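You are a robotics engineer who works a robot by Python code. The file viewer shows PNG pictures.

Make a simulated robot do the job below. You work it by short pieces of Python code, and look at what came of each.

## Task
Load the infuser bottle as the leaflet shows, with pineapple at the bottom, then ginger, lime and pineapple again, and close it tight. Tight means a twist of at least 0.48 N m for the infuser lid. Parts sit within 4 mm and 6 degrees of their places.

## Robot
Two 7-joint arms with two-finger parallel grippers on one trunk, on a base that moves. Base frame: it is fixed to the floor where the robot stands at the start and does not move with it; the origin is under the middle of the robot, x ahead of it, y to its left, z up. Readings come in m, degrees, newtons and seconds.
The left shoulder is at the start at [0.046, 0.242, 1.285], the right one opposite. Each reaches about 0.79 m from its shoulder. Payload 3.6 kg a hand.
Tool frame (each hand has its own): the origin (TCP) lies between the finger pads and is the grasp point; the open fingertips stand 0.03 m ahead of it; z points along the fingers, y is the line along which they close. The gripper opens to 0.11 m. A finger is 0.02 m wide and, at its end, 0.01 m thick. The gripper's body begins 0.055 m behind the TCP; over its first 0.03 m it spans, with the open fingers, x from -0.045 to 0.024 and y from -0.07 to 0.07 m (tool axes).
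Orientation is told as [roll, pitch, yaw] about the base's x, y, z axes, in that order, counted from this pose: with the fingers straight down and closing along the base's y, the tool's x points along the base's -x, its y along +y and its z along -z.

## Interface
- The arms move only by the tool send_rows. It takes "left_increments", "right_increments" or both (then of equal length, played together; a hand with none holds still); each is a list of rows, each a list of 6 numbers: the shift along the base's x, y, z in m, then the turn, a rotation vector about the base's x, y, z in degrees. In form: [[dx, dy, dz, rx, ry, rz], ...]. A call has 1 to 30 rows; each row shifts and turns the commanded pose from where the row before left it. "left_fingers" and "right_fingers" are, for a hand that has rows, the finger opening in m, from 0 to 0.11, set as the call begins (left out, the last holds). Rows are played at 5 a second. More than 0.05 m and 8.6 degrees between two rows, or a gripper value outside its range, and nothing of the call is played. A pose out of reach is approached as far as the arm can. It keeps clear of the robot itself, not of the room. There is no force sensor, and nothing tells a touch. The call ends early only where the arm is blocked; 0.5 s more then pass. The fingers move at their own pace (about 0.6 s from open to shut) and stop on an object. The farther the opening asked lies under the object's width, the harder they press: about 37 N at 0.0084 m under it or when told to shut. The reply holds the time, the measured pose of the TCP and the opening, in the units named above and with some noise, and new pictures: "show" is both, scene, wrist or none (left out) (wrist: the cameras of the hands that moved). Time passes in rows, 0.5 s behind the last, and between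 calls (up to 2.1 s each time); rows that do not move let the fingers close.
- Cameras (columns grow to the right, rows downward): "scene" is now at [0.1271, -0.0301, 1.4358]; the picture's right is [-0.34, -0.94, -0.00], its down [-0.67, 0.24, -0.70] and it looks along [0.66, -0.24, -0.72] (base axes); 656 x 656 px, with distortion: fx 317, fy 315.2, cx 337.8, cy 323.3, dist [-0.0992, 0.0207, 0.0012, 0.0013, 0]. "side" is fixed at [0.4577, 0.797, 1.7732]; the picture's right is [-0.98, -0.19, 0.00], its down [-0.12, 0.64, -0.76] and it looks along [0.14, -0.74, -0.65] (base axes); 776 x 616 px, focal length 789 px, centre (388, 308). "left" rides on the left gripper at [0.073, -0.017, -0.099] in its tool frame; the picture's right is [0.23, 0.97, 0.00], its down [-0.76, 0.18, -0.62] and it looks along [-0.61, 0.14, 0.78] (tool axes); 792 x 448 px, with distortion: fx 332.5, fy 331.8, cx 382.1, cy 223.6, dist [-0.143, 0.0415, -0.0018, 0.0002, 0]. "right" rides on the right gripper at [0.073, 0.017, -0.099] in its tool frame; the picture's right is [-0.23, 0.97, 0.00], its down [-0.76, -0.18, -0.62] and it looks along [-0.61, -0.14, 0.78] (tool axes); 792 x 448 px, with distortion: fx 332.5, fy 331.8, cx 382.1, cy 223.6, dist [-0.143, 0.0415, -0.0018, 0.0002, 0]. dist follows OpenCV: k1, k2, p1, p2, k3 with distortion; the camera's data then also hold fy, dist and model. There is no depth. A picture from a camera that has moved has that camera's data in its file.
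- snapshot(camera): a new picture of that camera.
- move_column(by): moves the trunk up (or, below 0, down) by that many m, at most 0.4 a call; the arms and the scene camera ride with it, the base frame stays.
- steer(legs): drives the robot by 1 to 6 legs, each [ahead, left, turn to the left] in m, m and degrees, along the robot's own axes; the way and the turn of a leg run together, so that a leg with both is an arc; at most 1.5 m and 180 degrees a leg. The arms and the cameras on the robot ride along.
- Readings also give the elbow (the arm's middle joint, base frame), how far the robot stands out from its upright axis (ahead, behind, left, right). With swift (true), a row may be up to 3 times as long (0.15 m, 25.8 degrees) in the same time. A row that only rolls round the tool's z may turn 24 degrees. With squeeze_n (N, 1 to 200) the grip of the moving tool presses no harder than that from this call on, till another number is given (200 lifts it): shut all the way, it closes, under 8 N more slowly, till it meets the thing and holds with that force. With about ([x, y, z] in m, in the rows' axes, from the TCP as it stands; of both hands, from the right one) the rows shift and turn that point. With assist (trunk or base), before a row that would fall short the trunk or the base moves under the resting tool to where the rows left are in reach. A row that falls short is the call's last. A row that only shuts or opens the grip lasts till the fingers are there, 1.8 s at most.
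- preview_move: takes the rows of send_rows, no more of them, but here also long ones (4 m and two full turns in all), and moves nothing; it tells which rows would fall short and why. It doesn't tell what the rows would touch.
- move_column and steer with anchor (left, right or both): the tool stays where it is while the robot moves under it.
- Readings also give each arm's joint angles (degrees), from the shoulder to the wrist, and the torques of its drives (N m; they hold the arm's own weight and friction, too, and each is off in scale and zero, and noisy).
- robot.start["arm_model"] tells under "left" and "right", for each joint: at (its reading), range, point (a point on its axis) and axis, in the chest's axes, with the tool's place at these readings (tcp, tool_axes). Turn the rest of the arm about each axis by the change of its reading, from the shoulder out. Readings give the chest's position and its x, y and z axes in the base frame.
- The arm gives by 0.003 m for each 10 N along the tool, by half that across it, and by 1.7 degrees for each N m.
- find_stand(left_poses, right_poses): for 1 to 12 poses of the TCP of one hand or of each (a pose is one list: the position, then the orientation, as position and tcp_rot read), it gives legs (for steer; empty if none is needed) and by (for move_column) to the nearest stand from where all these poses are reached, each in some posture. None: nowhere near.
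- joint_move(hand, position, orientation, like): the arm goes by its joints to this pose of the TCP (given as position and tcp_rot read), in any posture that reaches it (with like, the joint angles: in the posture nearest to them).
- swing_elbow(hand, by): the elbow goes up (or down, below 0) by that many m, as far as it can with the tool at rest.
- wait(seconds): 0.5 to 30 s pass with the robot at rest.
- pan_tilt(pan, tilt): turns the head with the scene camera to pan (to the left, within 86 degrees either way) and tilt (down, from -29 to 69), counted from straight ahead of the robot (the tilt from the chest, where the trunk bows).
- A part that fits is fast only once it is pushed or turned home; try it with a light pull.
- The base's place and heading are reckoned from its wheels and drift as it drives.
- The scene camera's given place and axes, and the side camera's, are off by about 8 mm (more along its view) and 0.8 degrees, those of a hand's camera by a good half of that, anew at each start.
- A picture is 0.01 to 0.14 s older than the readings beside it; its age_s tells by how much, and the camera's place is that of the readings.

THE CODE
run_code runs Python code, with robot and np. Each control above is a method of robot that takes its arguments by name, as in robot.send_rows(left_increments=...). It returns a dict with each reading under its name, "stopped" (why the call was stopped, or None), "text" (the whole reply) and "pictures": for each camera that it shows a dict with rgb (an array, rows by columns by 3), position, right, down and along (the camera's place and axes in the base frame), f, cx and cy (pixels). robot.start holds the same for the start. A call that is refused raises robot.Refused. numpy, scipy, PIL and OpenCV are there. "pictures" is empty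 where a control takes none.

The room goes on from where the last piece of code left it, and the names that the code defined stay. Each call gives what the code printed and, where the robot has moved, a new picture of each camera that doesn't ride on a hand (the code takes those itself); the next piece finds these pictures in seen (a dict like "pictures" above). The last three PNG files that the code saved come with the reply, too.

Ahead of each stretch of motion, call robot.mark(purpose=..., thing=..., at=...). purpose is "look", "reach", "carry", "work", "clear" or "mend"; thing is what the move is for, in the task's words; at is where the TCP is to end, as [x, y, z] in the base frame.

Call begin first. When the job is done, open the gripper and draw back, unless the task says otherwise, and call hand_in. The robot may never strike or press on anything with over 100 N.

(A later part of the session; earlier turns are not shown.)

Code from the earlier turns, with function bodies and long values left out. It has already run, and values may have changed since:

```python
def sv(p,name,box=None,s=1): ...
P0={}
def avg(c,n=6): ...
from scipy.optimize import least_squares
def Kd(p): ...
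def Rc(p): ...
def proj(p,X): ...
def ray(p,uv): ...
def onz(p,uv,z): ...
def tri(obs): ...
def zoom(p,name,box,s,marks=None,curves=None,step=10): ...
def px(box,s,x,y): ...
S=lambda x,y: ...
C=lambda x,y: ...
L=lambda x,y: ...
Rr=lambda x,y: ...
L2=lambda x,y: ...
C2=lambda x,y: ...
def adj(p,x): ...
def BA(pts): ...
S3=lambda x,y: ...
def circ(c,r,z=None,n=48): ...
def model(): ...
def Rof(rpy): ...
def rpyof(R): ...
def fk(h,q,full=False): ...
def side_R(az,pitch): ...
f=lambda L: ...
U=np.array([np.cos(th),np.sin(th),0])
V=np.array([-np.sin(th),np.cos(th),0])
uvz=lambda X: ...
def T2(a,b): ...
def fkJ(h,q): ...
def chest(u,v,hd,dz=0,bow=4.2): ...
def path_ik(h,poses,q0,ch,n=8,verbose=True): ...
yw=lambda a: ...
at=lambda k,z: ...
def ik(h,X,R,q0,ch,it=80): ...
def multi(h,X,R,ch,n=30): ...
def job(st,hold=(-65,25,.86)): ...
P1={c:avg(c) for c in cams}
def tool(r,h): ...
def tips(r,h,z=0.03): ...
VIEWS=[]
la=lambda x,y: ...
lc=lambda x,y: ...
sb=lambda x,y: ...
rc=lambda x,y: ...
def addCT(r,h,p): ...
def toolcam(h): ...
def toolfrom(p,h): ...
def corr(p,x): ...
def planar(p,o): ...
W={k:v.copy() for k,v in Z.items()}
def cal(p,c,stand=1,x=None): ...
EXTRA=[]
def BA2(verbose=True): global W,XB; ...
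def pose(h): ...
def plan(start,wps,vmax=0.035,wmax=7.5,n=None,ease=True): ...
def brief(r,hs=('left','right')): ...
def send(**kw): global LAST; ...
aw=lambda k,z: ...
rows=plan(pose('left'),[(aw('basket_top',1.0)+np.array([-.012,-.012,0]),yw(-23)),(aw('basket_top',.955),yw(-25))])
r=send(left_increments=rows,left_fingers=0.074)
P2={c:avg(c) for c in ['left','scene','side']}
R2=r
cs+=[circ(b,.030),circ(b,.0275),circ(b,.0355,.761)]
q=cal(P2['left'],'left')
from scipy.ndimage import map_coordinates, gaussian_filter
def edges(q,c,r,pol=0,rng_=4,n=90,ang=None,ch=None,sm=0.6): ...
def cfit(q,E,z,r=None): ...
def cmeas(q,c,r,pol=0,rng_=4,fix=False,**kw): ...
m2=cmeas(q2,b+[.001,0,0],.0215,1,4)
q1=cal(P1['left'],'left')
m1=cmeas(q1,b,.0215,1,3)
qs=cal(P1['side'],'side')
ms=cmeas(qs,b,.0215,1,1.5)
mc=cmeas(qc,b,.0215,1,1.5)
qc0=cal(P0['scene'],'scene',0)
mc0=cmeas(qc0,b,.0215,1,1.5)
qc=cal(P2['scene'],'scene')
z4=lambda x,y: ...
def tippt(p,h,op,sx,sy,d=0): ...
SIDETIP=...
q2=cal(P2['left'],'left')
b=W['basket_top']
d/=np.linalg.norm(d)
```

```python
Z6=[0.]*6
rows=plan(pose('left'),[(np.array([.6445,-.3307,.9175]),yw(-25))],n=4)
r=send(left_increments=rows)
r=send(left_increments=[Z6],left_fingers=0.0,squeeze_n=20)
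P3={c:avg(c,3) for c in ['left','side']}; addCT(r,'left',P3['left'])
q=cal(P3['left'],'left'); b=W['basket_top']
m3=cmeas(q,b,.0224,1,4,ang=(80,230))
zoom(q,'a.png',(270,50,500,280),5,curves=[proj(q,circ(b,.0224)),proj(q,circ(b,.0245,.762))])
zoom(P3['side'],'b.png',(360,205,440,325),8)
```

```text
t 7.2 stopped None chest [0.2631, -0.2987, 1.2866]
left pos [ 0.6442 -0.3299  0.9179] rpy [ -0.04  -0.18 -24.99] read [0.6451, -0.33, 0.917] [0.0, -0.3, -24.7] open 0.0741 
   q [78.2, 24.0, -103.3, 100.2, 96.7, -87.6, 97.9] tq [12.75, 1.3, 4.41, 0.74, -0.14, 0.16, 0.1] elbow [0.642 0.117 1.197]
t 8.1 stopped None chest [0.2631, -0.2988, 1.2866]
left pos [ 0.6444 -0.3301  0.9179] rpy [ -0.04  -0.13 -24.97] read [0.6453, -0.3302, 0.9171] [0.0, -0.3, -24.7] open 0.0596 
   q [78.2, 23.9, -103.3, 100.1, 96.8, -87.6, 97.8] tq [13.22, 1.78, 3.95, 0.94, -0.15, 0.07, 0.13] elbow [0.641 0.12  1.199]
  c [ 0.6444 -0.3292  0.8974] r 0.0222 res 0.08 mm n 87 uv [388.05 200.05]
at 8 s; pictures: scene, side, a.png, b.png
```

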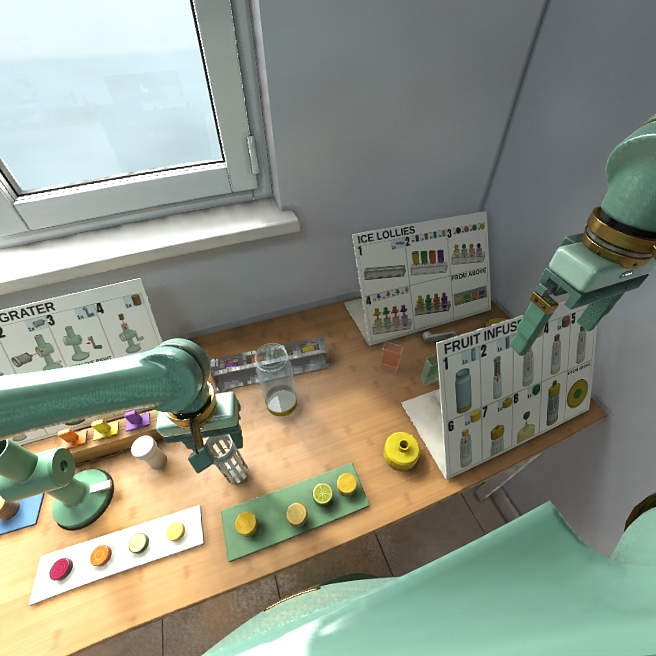

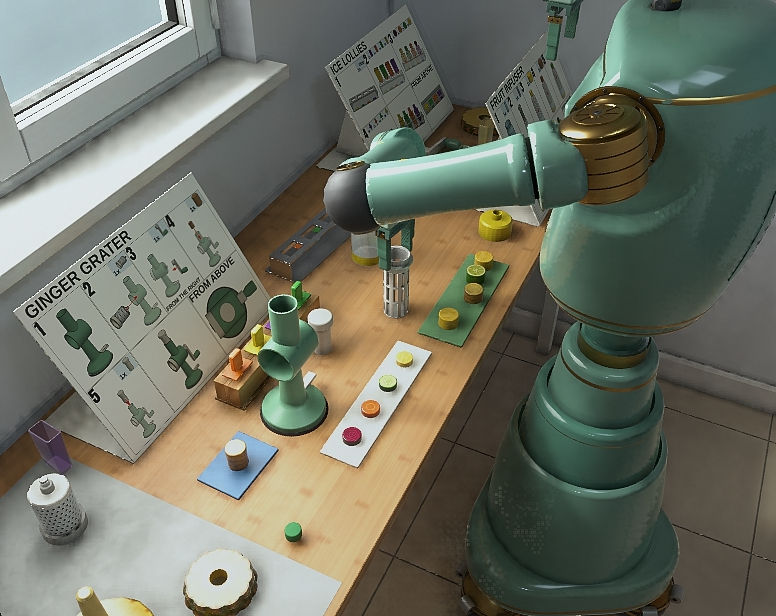

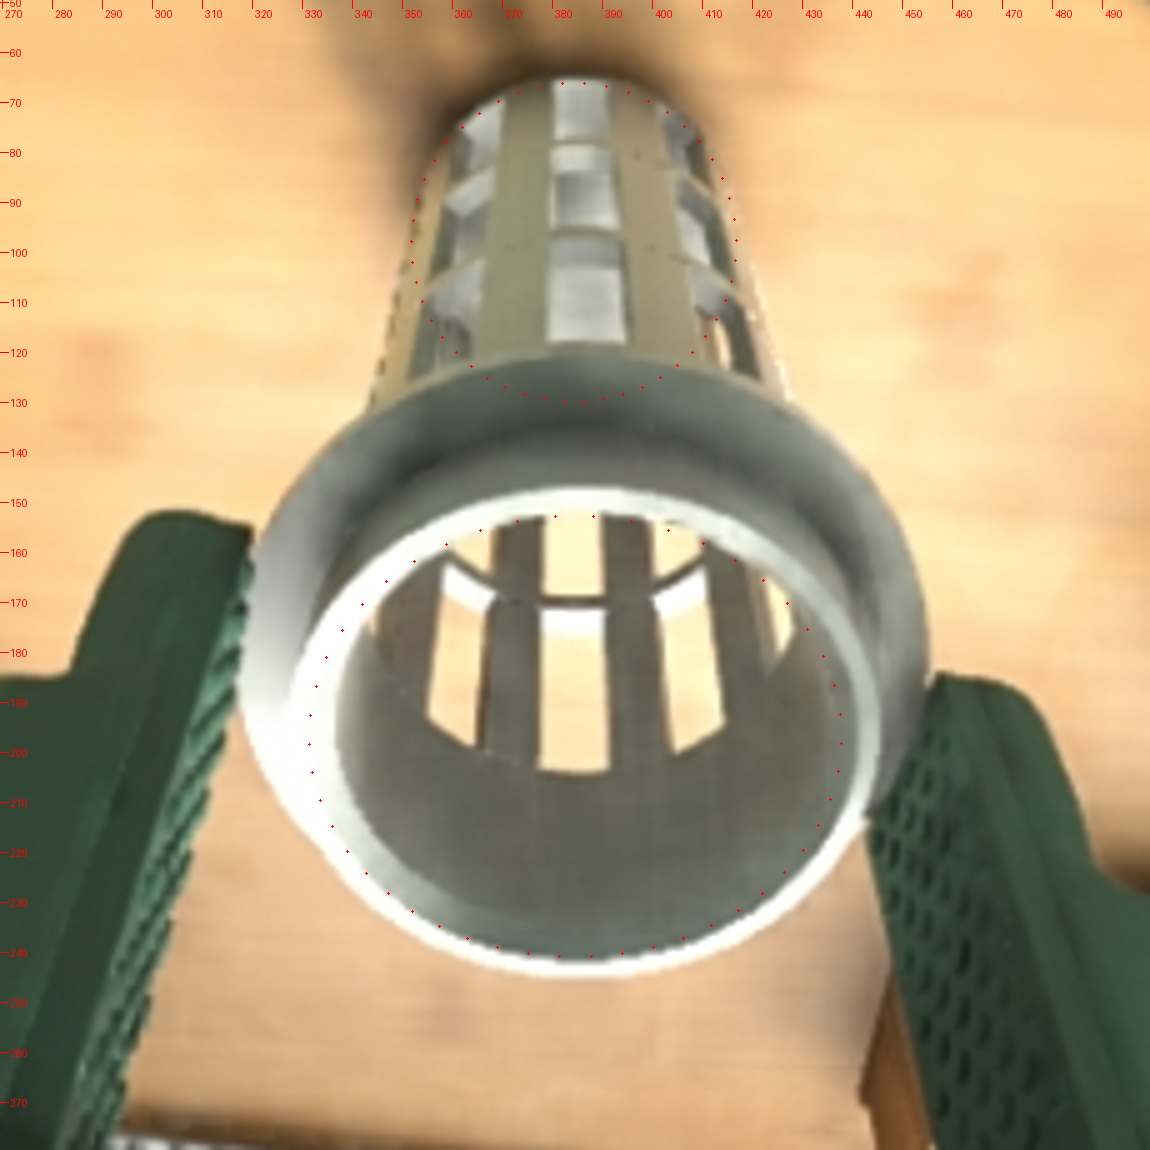

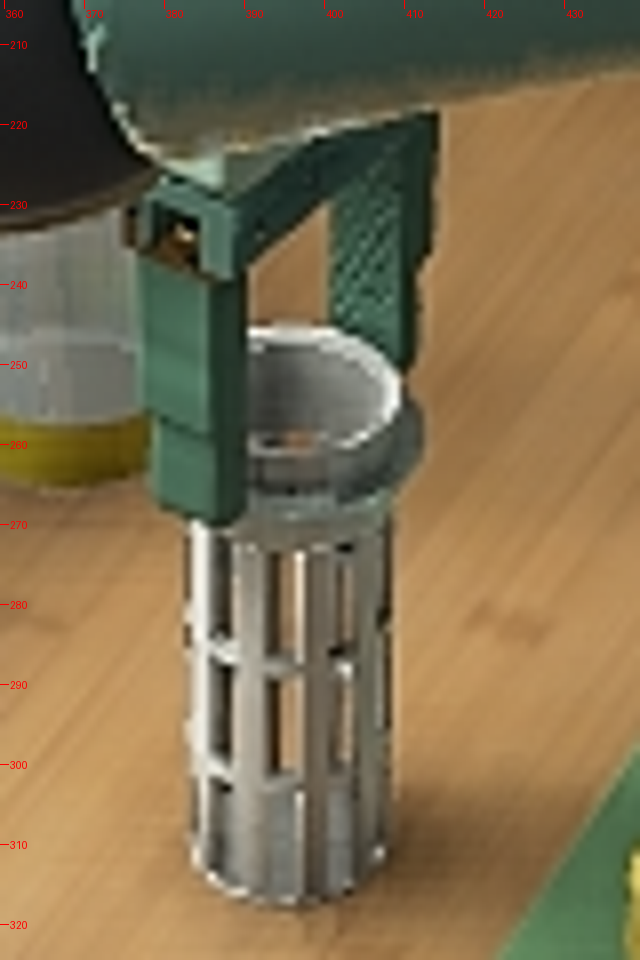

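```python
X,R=pose('left'); c3=m3[0]
for ang in [(40,95),(215,270),(100,130),(180,210)]:
    for z in [.8875]:
        E=edges(q,[c3[0],c3[1],z],.0303,0,4,ang=ang,n=30)
        print(ang,[ (zz,np.median([np.linalg.norm(onz(q,e,zz)[:2]-c3[:2]) for e in E]).round(4)) for zz in [.882,.885,.888,.891]])
cs=[circ(c3,.0248,.8974,90),circ(c3,.0248,.8885,90),circ(c3,.0303,.8885,90),circ(c3,.0303,.8855,90)]
tp=[X+R@np.array([sx*.0098,sy*.0298,.03]) for sx in (1,-1) for sy in (1,-1)]
zoom(q,'a.png',(300,110,470,255),9,curves=[proj(q,c) for c in cs],marks=proj(q,tp))
qs=cal(P3['side'],'side'); zoom(qs,'b.png',(372,236,420,280),22,curves=[proj(qs,c) for c in cs],marks=proj(qs,tp+[X+R@np.array([sx*.0098,.0398,.03]) for sx in (1,-1)]))
```

```text
(40, 95) [(0.882, np.float64(0.0318)), (0.885, np.float64(0.0306)), (0.888, np.float64(0.0298)), (0.891, np.float64(0.0289))]
(215, 270) [(0.882, np.float64(0.0316)), (0.885, np.float64(0.0315)), (0.888, np.float64(0.0315)), (0.891, np.float64(0.031))]
(100, 130) [(0.882, np.float64(0.0299)), (0.885, np.float64(0.0301)), (0.888, np.float64(0.0305)), (0.891, np.float64(0.0309))]
(180, 210) [(0.882, np.float64(0.0293)), (0.885, np.float64(0.0303)), (0.888, np.float64(0.0313)), (0.891, np.float64(0.0323))]
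at 8 s; pictures: a.png, b.png
```

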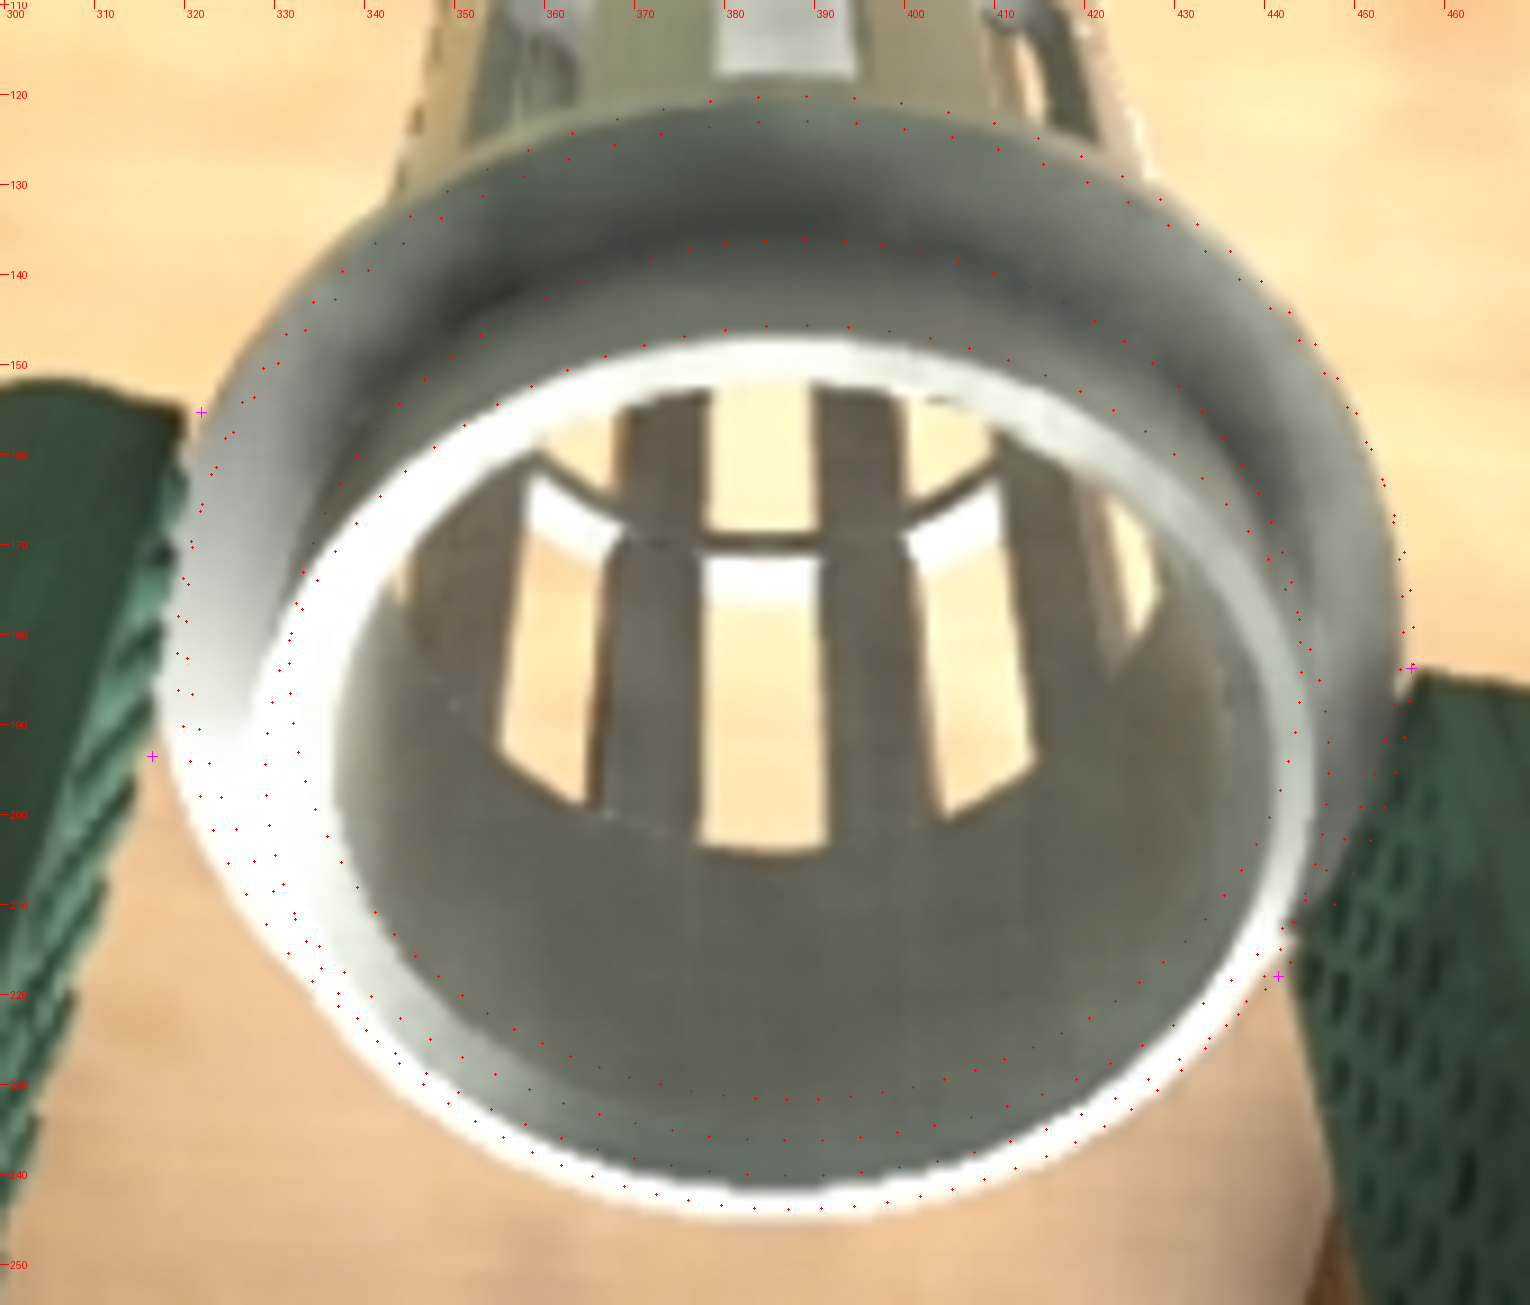

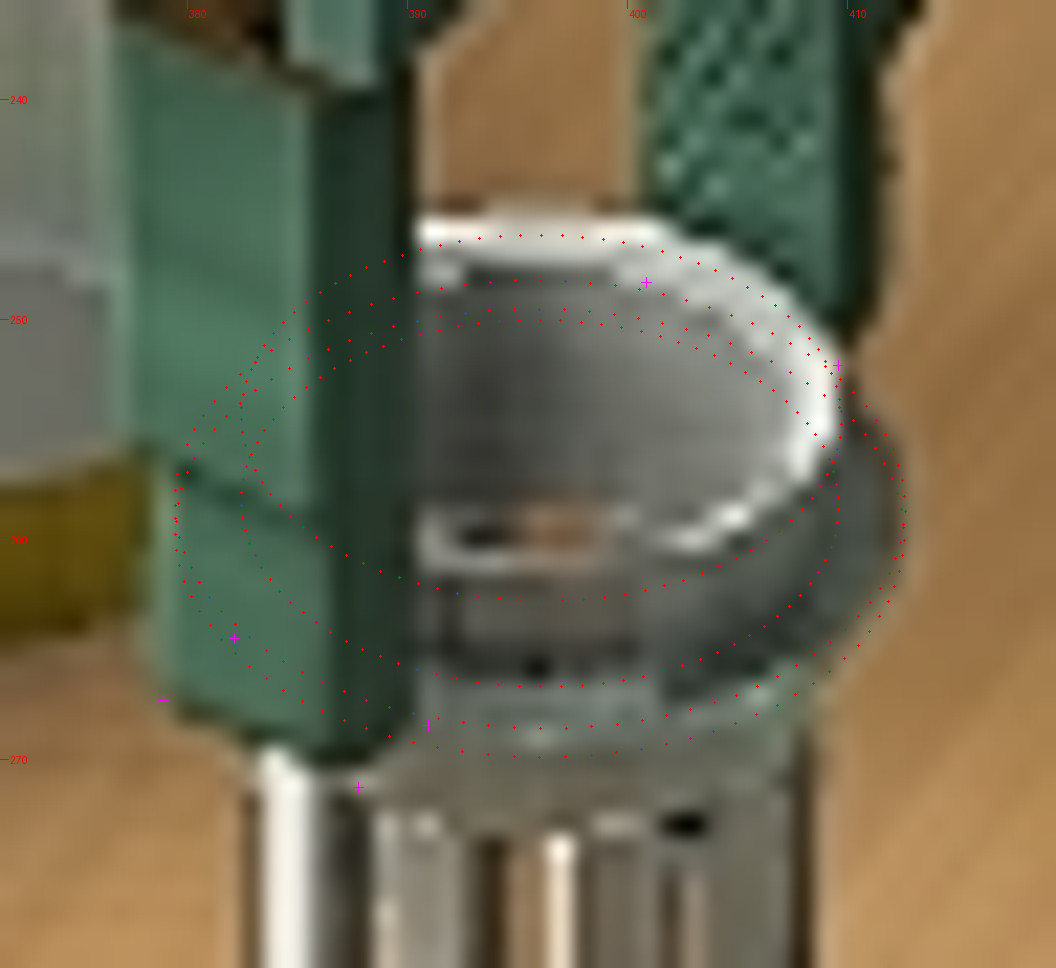

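```python
robot.mark(purpose='mend',thing='infuser basket',at=[.6444,-.3298,.9204])
r=send(left_increments=[Z6,[0,0,.0025,0,0,0]],left_fingers=0.064)
r=send(left_increments=[Z6],left_fingers=0.0,squeeze_n=20)
P3={c:avg(c,3) for c in ['left','side']}; addCT(r,'left',P3['left'])
q=cal(P3['left'],'left'); b=W['basket_top']
m3=cmeas(q,c3,.0222,1,4,ang=(80,230))
zoom(q,'a.png',(270,50,500,280),5,curves=[proj(q,circ(m3[0],.0224)),proj(q,circ(m3[0],.0245,.762))])
```

```text
t 9.4 stopped None chest [0.2632, -0.2988, 1.2866]
left pos [ 0.6442 -0.3303  0.9191] rpy [ -0.01  -0.16 -24.88] read [0.6458, -0.3309, 0.9188] [0.0, -0.2, -24.7] open 0.0638 
   q [78.4, 24.0, -103.2, 100.3, 97.2, -87.8, 97.9] tq [13.42, 1.5, 4.27, 1.0, -0.01, 0.02, 0.15] elbow [0.644 0.117 1.2  ]
t 10.7 stopped None chest [0.2631, -0.2988, 1.2866]
left pos [ 0.6438 -0.3299  0.9195] rpy [  0.03  -0.15 -24.89] read [0.6453, -0.3306, 0.9192] [0.1, -0.2, -24.8] open 0.0483 
   q [78.5, 24.0, -103.3, 100.5, 97.2, -87.9, 98.0] tq [12.43, 1.53, 3.84, 0.82, 0.02, 0.12, 0.15] elbow [0.644 0.12  1.198]
  c [ 0.6422 -0.3285  0.8974] r 0.0220 res 0.09 mm n 77 uv [388.41 194.9 ]
at 11 s; pictures: scene, side, a.png
```

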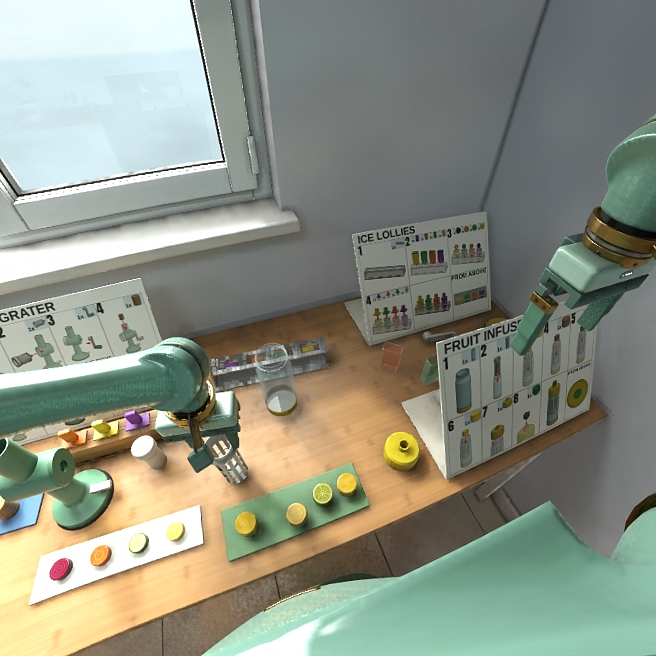

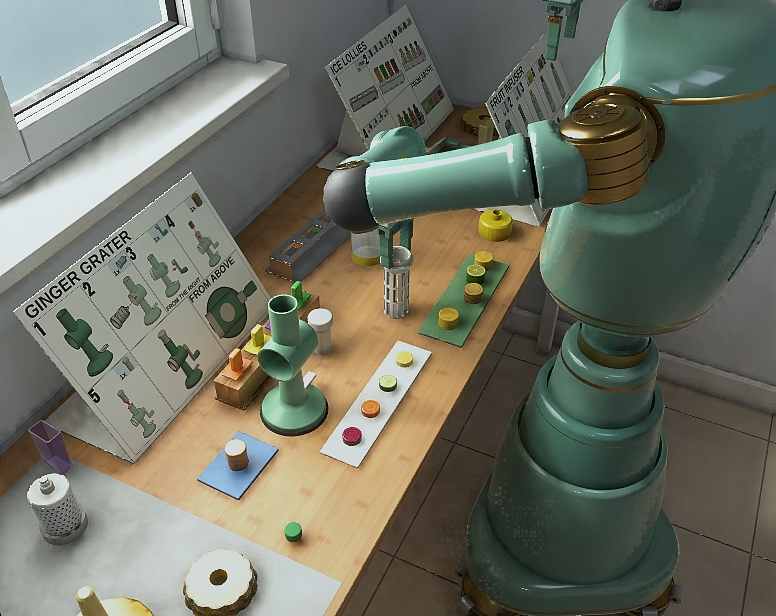

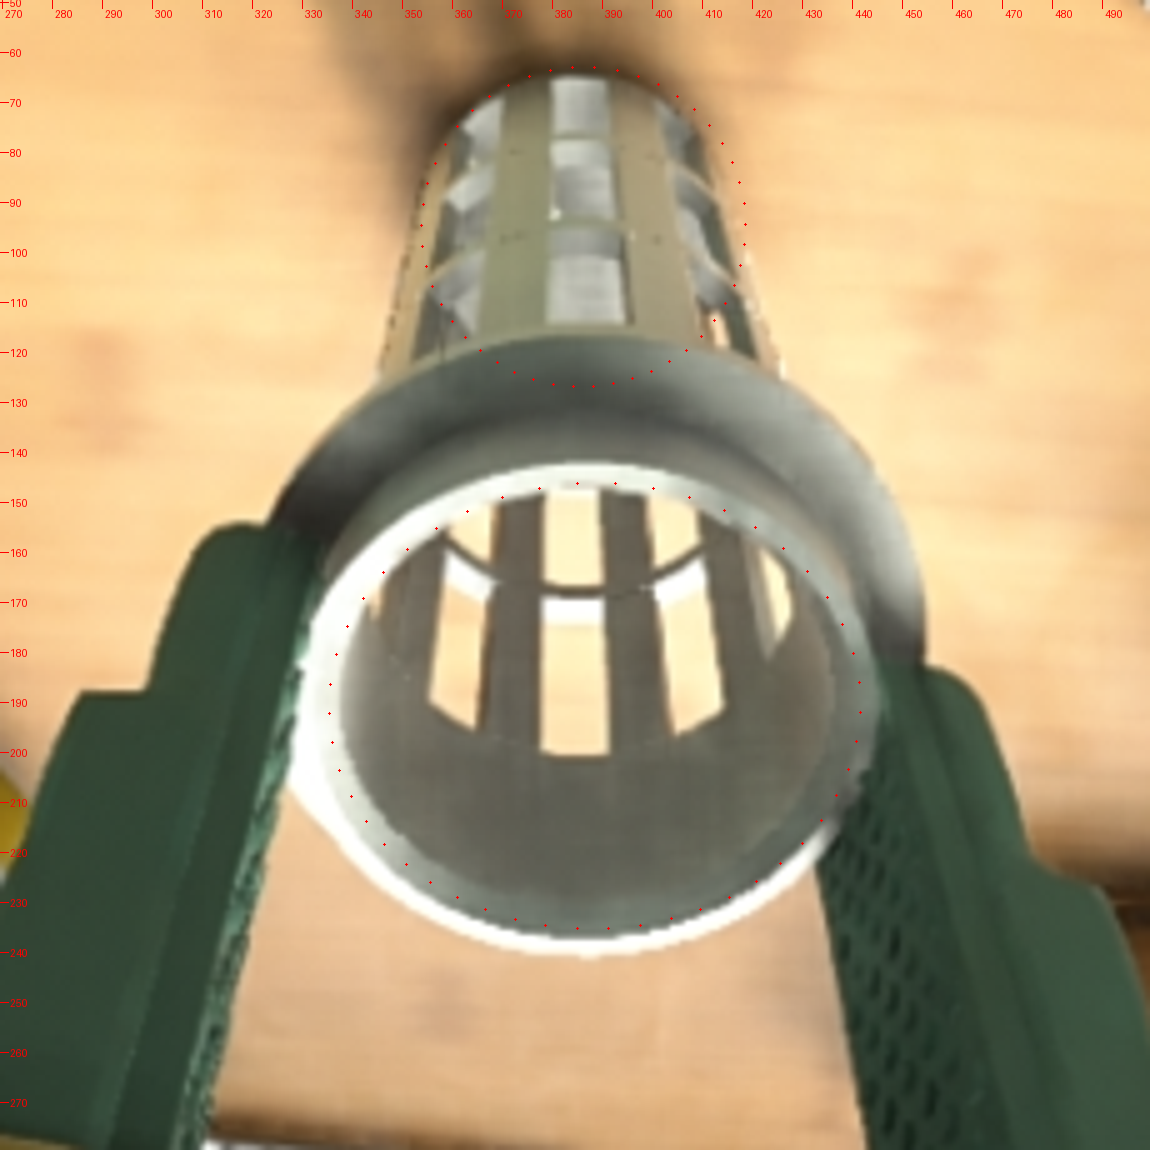

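```python
X,R=pose('left'); Bt=W['bottle_top']
robot.mark(purpose='carry',thing='infuser basket',at=[float(Bt[0]),float(Bt[1]),.976])
mid=X+(aw('bottle_top',0)-X)*.35; mid[2]=1.095
rows=plan((X,R),[(X+[0,0,.05],None),(mid,yw(-28)),(aw('bottle_top',1.116),yw(-32))],vmax=.032)
r=send(left_increments=rows)
P4={c:avg(c,4) for c in ['left','side','scene']}; addCT(r,'left',P4['left'])
X,R=pose('left')
cs=[circ(Bt,.030),circ(Bt,.0275),circ(X,.0245,X[2]-.158),circ(X,.0222,X[2]-.022)]
q=cal(P4['left'],'left'); zoom(q,'a.png',(300,20,480,250),6,curves=[proj(q,c) for c in cs])
q=cal(P4['side'],'side'); zoom(q,'b.png',(335,80,405,210),10,curves=[proj(q,c) for c in cs])
q=cal(P4['scene'],'scene'); zoom(q,'c.png',(230,290,320,420),9,curves=[proj(q,c) for c in cs])
```

```text
t 13.6 stopped None chest [0.2632, -0.2989, 1.2866]
left pos [ 0.7329 -0.4888  1.1177] rpy [ -0.17  -0.08 -32.15] read [0.7322, -0.4873, 1.1149] [-0.2, 0.1, -32.2] open 0.0478 
   q [98.2, -6.0, -92.8, 52.3, 130.4, -109.2, 77.5] tq [16.86, 2.17, 3.37, -1.03, -0.13, 0.16, 0.14] elbow [ 0.661 -0.043  1.304]
at 14 s; pictures: scene, side, a.png, b.png, c.png
```

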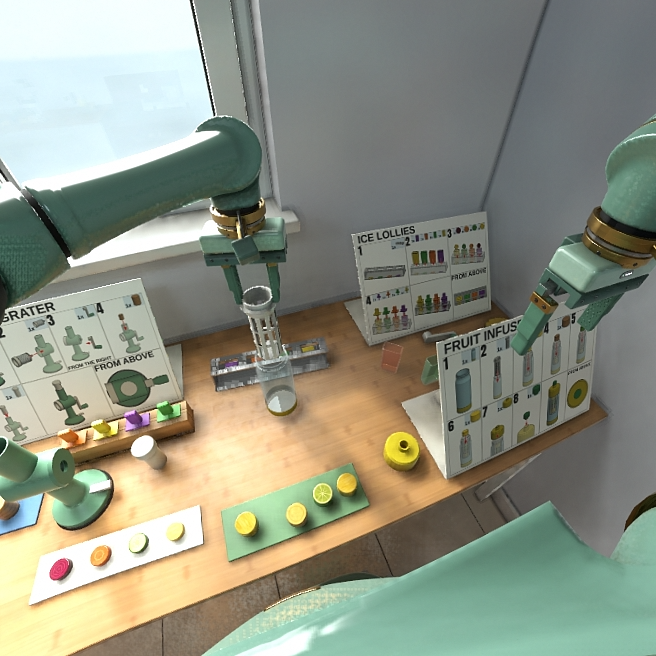

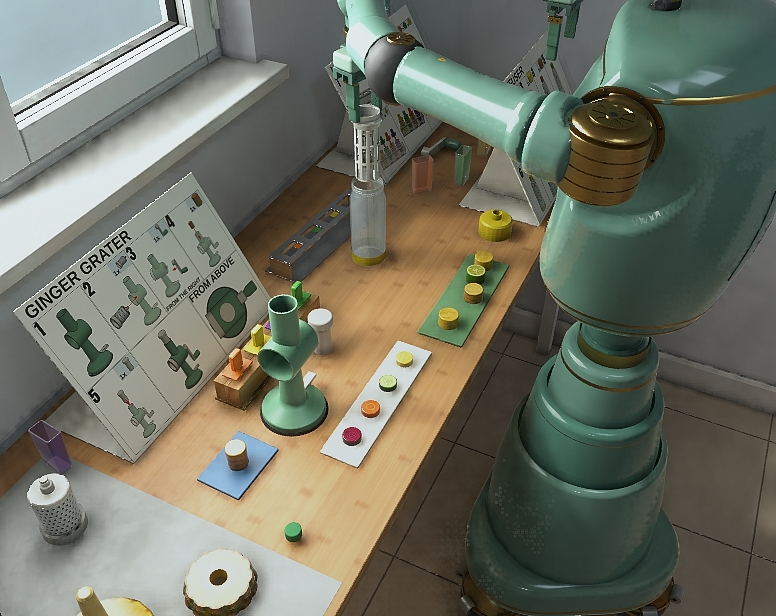

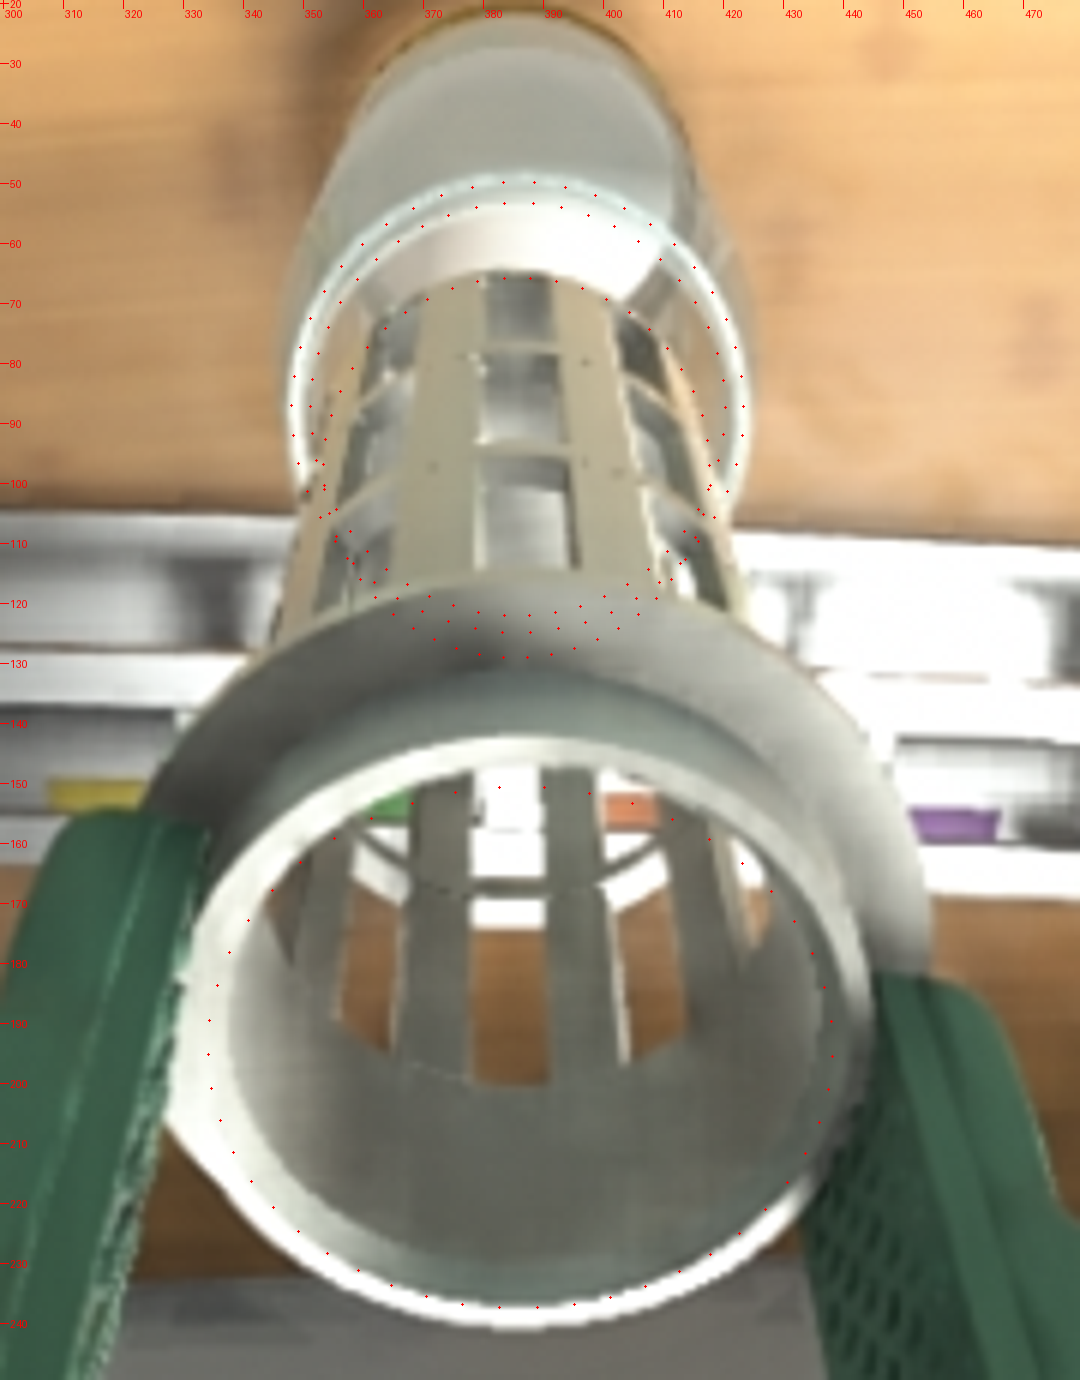

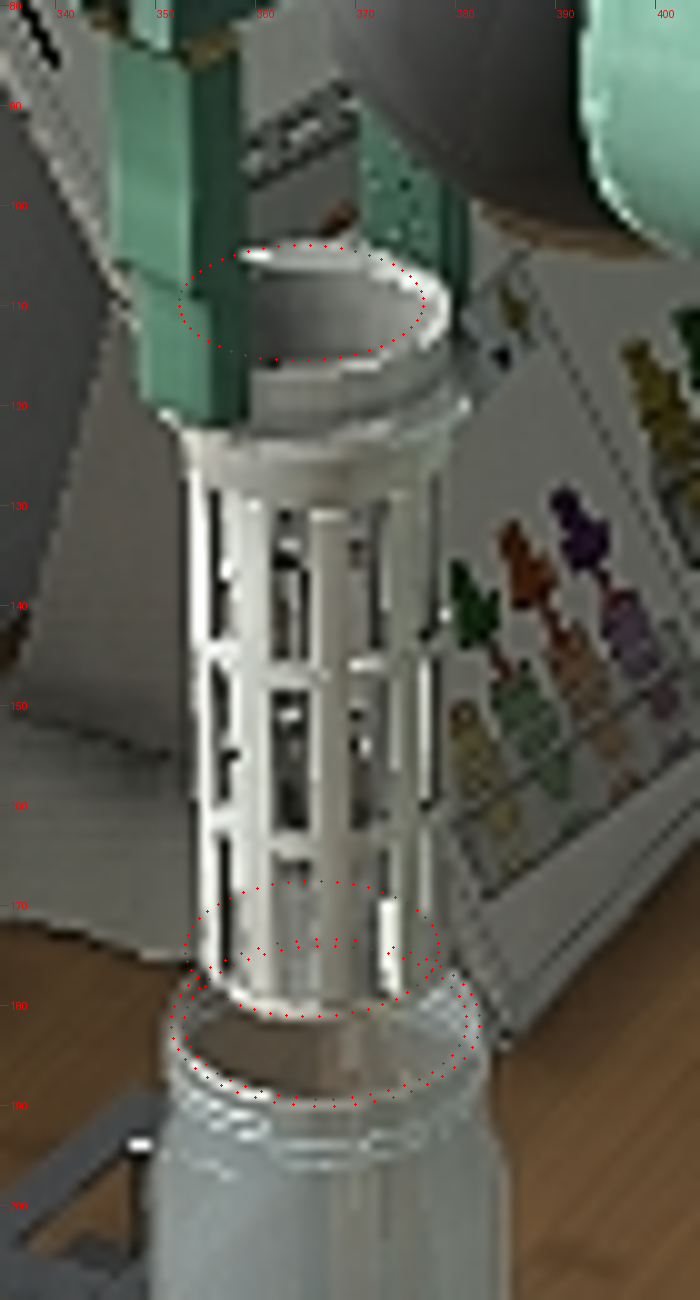

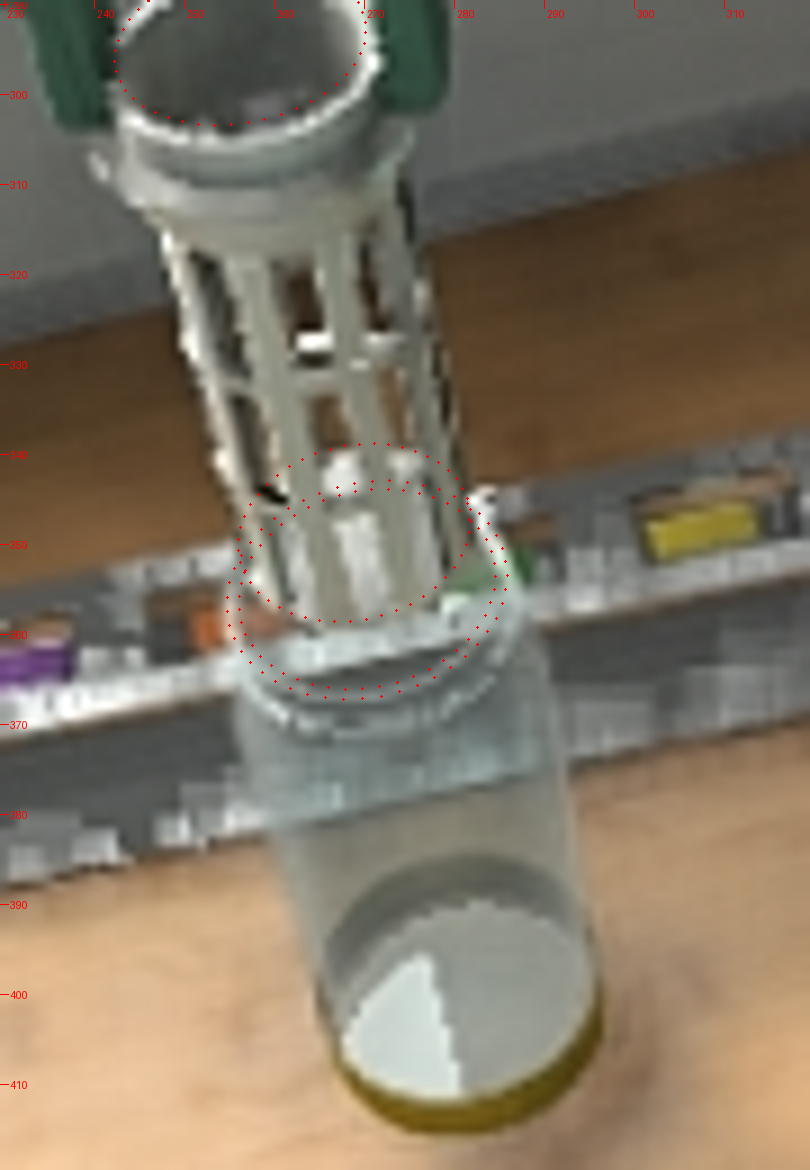

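```python
q=cal(P4['left'],'left'); qs=cal(P4['side'],'side')
print('rim outer',); mo=cmeas(q,Bt,.0312,-1,2,ang=(50,245),ch=[0,0,1])
print('rim inner',); mi=cmeas(q,Bt,.0288,1,2,ang=(50,100),ch=[0,0,1],fix=True)
print('basket bottom'); mb=cmeas(q,[X[0],X[1],X[2]-.158],.0245,0,2.5,ang=(105,190),fix=True)
print('basket top'); mt=cmeas(q,[X[0]-.001,X[1]+.001,X[2]-.022],.0222,1,4,ang=(80,230))
print('side bottom'); cmeas(qs,[X[0],X[1],X[2]-.158],.0245,-1,1.5,ang=(30,170),fix=True);
print('side top'); cmeas(qs,[X[0]-.001,X[1],X[2]-.022],.0215,1,1.5,ang=(130,300),fix=True);
```

```text
rim outer
  c [ 0.7295 -0.4872  0.9436] r 0.0305 res 0.09 mm n 90 uv [385.86  88.48]
rim inner
  c [ 0.7315 -0.4879  0.9436] r 0.0288 res 0.05 mm n 78 uv [385.78  91.12]
basket bottom
  c [ 0.7315 -0.4895  0.9592] r 0.0245 res 0.13 mm n 90 uv [383.86  97.69]
basket top
  c [ 0.7314 -0.487   1.0952] r 0.0220 res 0.05 mm n 80 uv [388.6  194.64]
side bottom
  c [ 0.7297 -0.4873  0.9592] r 0.0245 res 0.41 mm n 62 uv [367.18 174.82]
side top
  c [ 0.7295 -0.4811  1.0952] r 0.0215 res 0.45 mm n 73 uv [365.58 111.84]
at 14 s; pictures: none, as the robot has not moved
```

```python
rows=[[-.0011,.0012,-.006,0,0,0],[0,0,-.009,0,0,0],[0,0,-.012,0,0,0],[0,0,-.018,0,0,0],[0,-.0004,-.025,0,0,0],[0,-.0004,-.025,0,0,0],[0,-.0004,-.02,0,0,0],[0,0,-.012,0,0,0],[0,0,-.006,0,0,0],[0,0,-.003,0,0,0]]
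print(np.sum(rows,0))
r=send(left_increments=rows)
P5={c:avg(c,4) for c in ['left','side','scene']}; addCT(r,'left',P5['left'])
X,R=pose('left')
cs=[circ(Bt,.030),circ(Bt,.0355,.762),circ(X,.0222,X[2]-.0225)]
q=cal(P5['left'],'left'); zoom(q,'a.png',(300,40,480,250),6,curves=[proj(q,c) for c in cs])
q=cal(P5['side'],'side'); zoom(q,'b.png',(335,145,405,275),10,curves=[proj(q,c) for c in cs])
q=cal(P5['scene'],'scene'); zoom(q,'c.png',(230,310,320,420),9,curves=[proj(q,c) for c in cs])
```

```text
[-0.0011 -0.     -0.136   0.      0.      0.    ]
t 16.1 stopped None chest [0.2632, -0.2989, 1.2866]
left pos [ 0.7309 -0.4887  0.9808] rpy [ -0.21  -0.04 -32.09] read [0.7306, -0.488, 0.9802] [-0.2, 0.0, -32.2] open 0.0478 
   q [83.4, -8.4, -95.8, 46.3, 114.0, -95.2, 68.5] tq [15.95, 0.26, 2.36, -0.17, -0.1, 0.18, 0.18] elbow [ 0.653 -0.057  1.223]
at 16 s; pictures: scene, side, a.png, b.png, c.png
```

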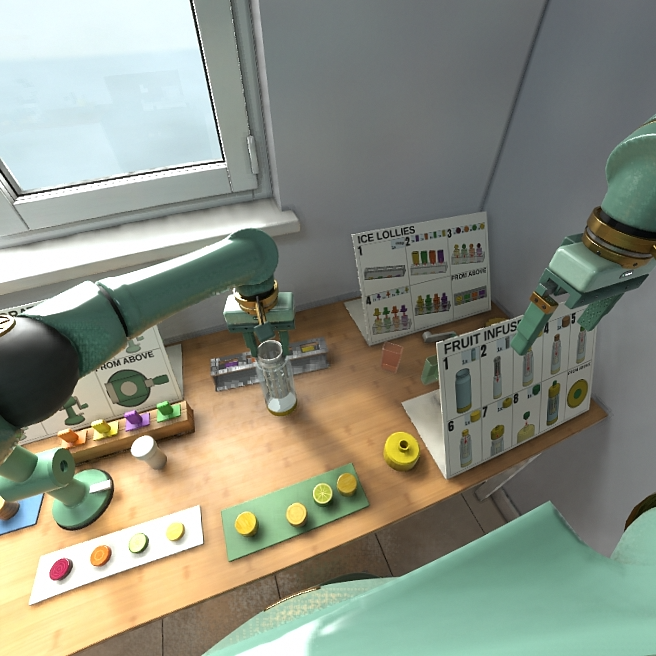

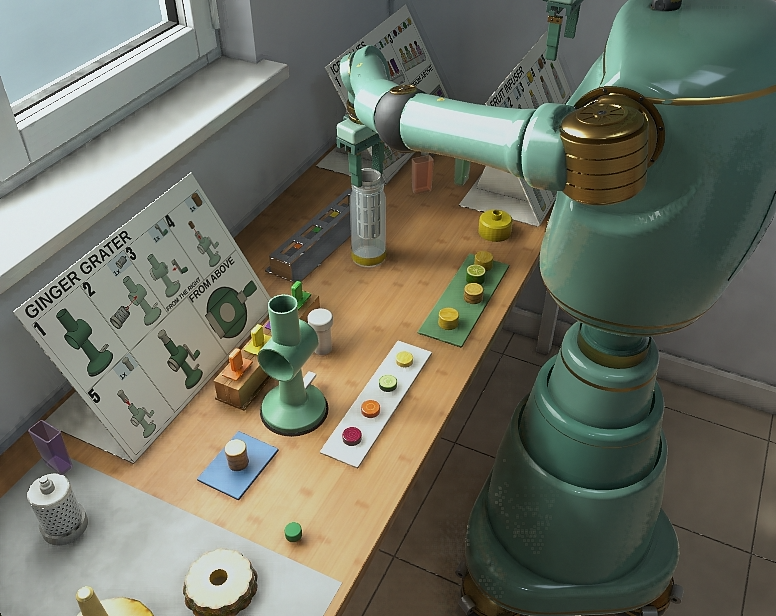

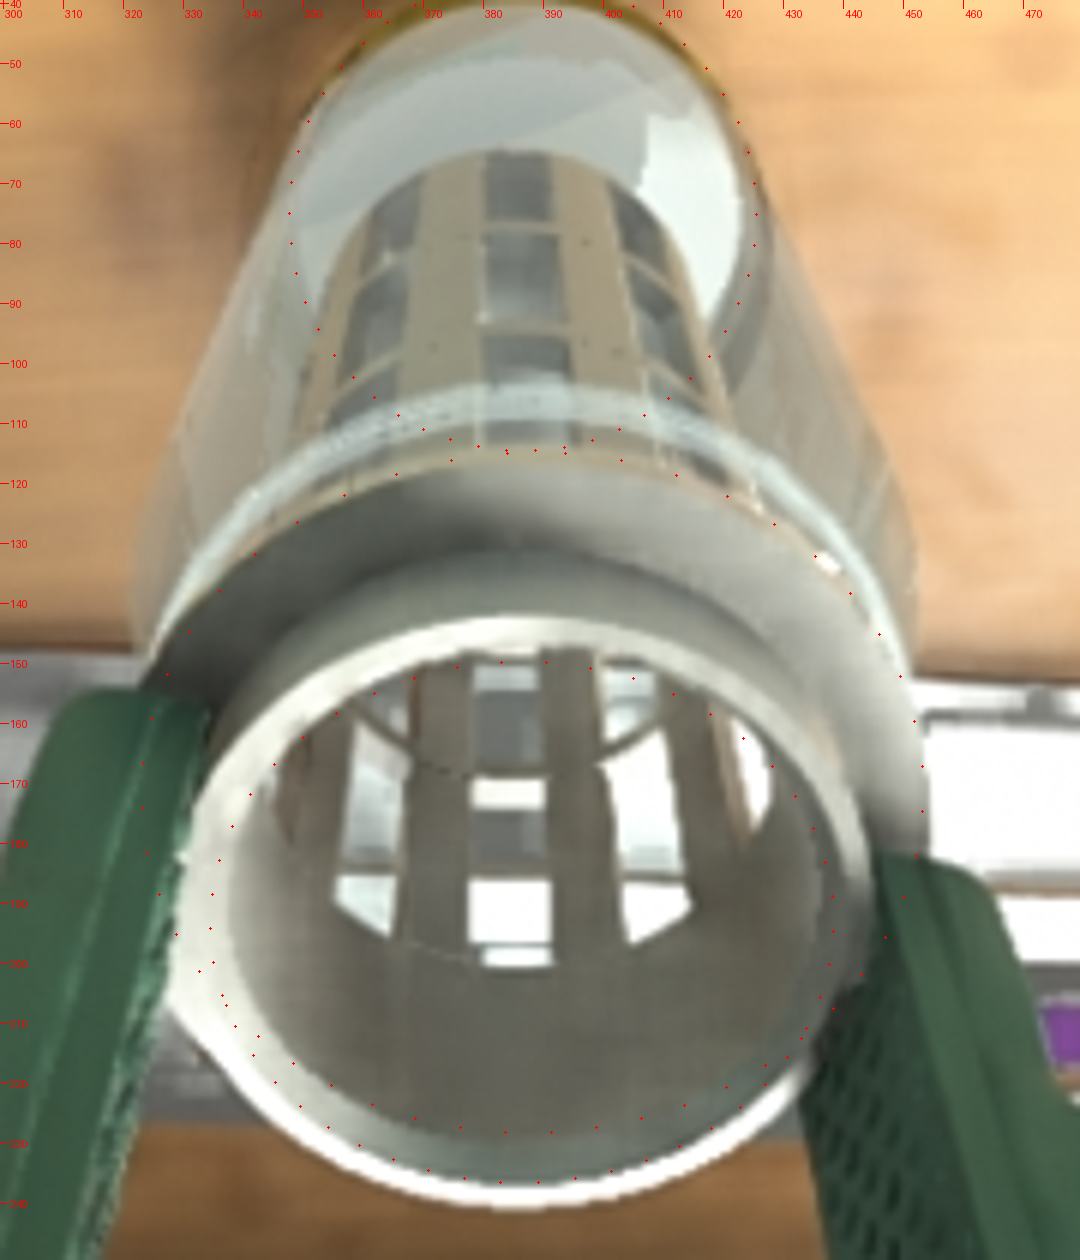

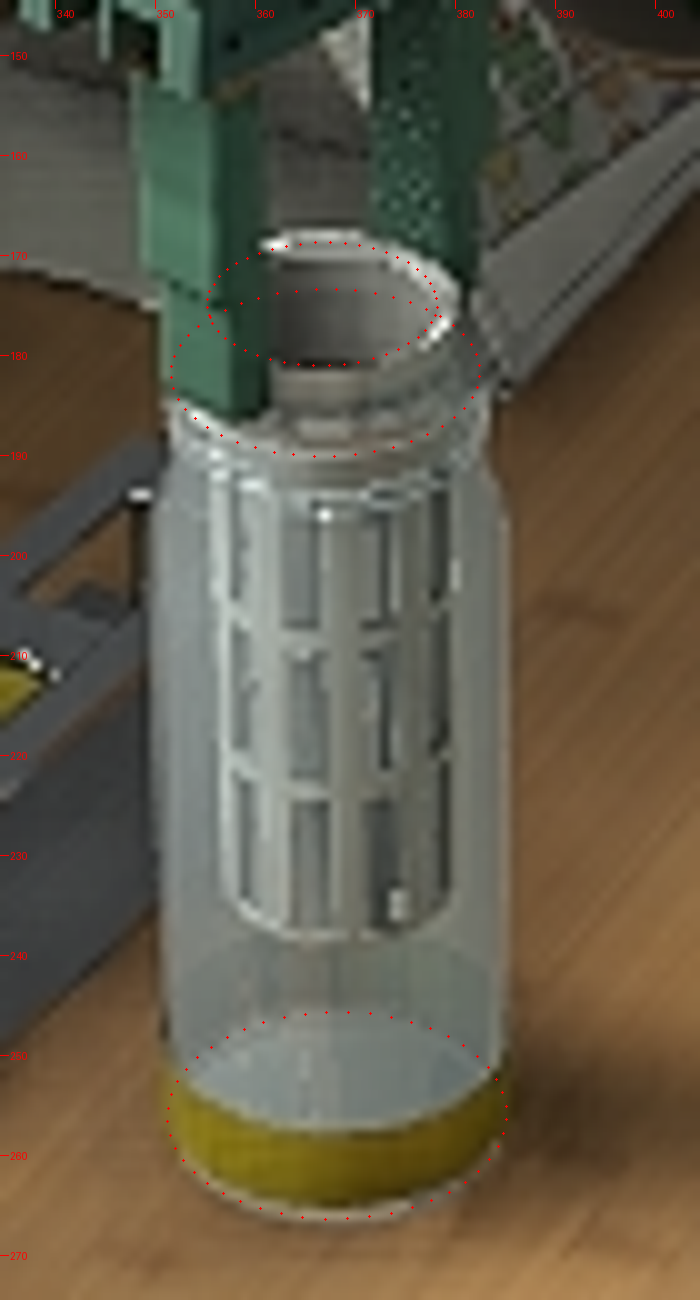

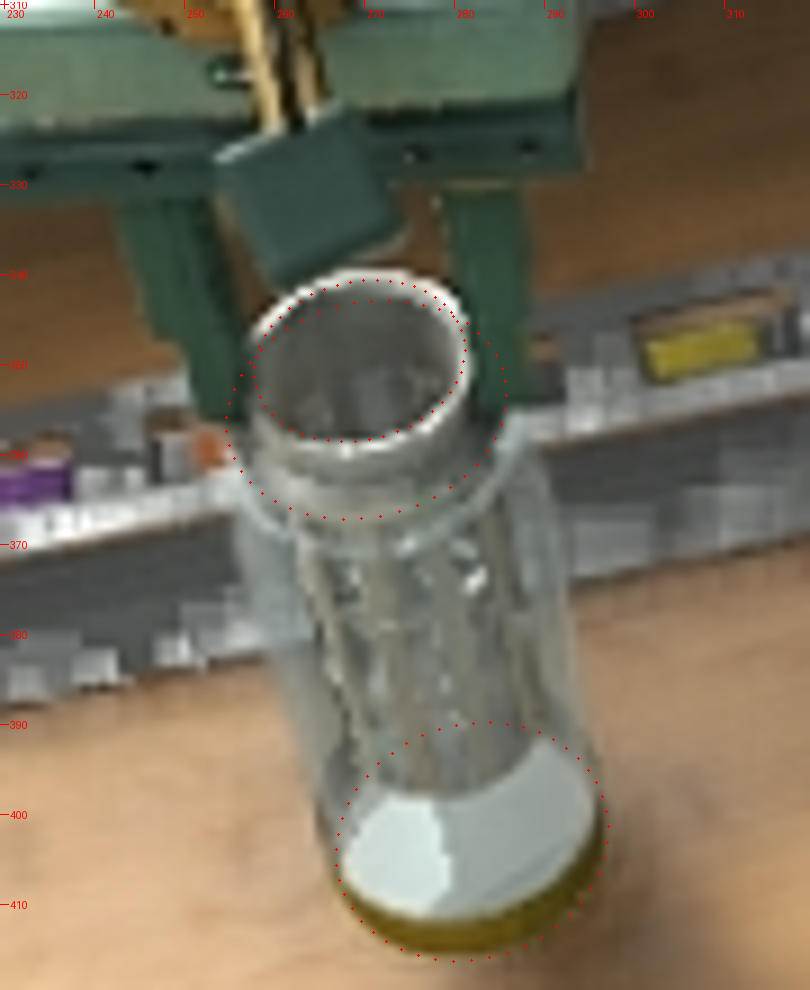

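```python
def sideB(az,p): return side_R(az,p)@np.diag([-1.,-1,1])
uv2=lambda u,v,z:u*U+v*V+np.array([0,0,z])
def hold_pose(az=-62,p=22,z=.85,short=.013):
    R=sideB(az,p); d=np.array([np.cos(np.radians(az)),np.sin(np.radians(az)),0])
    return aw('bottle_top',z)-short*d,R,d
Xh,Rh,dh=hold_pose()
CH=(np.array(LAST['chest position']),np.array(LAST['chest axes']).T)
print(CH, uvz(CH[0]))
X,R=pose('left')
Xw=uv2(.62,.03,1.0); Rw=sideB(-50,40)
wps=[(X+[0,0,.04],None),(uv2(.72,-.14,1.05),sideB(-38,72)),(Xw,Rw),(Xh-.11*dh+[0,0,.03],Rh),(Xh,Rh)]
path_ik('left',[('w',a,R if b is None else b) for a,b in wps],LAST['left_joint angles'],CH)
rows=plan((X,R),wps,vmax=.045,wmax=8.4); print(len(rows),robot.preview_move(left_increments=rows)['text'])
```

```text
(array([ 0.2632, -0.2989,  1.2866]), array([[ 0.9572,  0.2808,  0.0706],
       [-0.28  ,  0.9598, -0.0209],
       [-0.0736,  0.0003,  0.9973]])) [ 0.3324 -0.2194  1.2866]
w          [  80.   -8.  -79.   50.  107. -110.   76.] e=0.0000 max 0.0000 elbow [ 0.65 -0.05  1.22] d=0.569
w          [ 84.  35. -90. 122.  94. -99.  97.] e=0.0000 max 0.0000 elbow [0.63 0.17 1.24] d=0.344
w          [ 32.  90. -77. 144.   1. -32.  80.] e=0.0049 max 0.0135 elbow [0.38 0.33 1.27] d=0.242
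w          [ 23.  32. -62.  98.  -2. -18.  45.] e=0.0000 max 0.0000 elbow [0.46 0.16 1.03] d=0.438
w          [ 34.  13. -64.  69.   2.  -9.  38.] e=0.0000 max 0.0000 elbow [0.52 0.06 1.02] d=0.529
21 left hand would fall short: row 9, 10, 11 (row 9: joint 4 at its end (1 is at the shoulder); short by 0.033 m and 5.0 degrees; another posture of the arm reaches the last pose; with assist the robot looks for a place from which the rows are in reach)
at 16 s; pictures: scene, side
```

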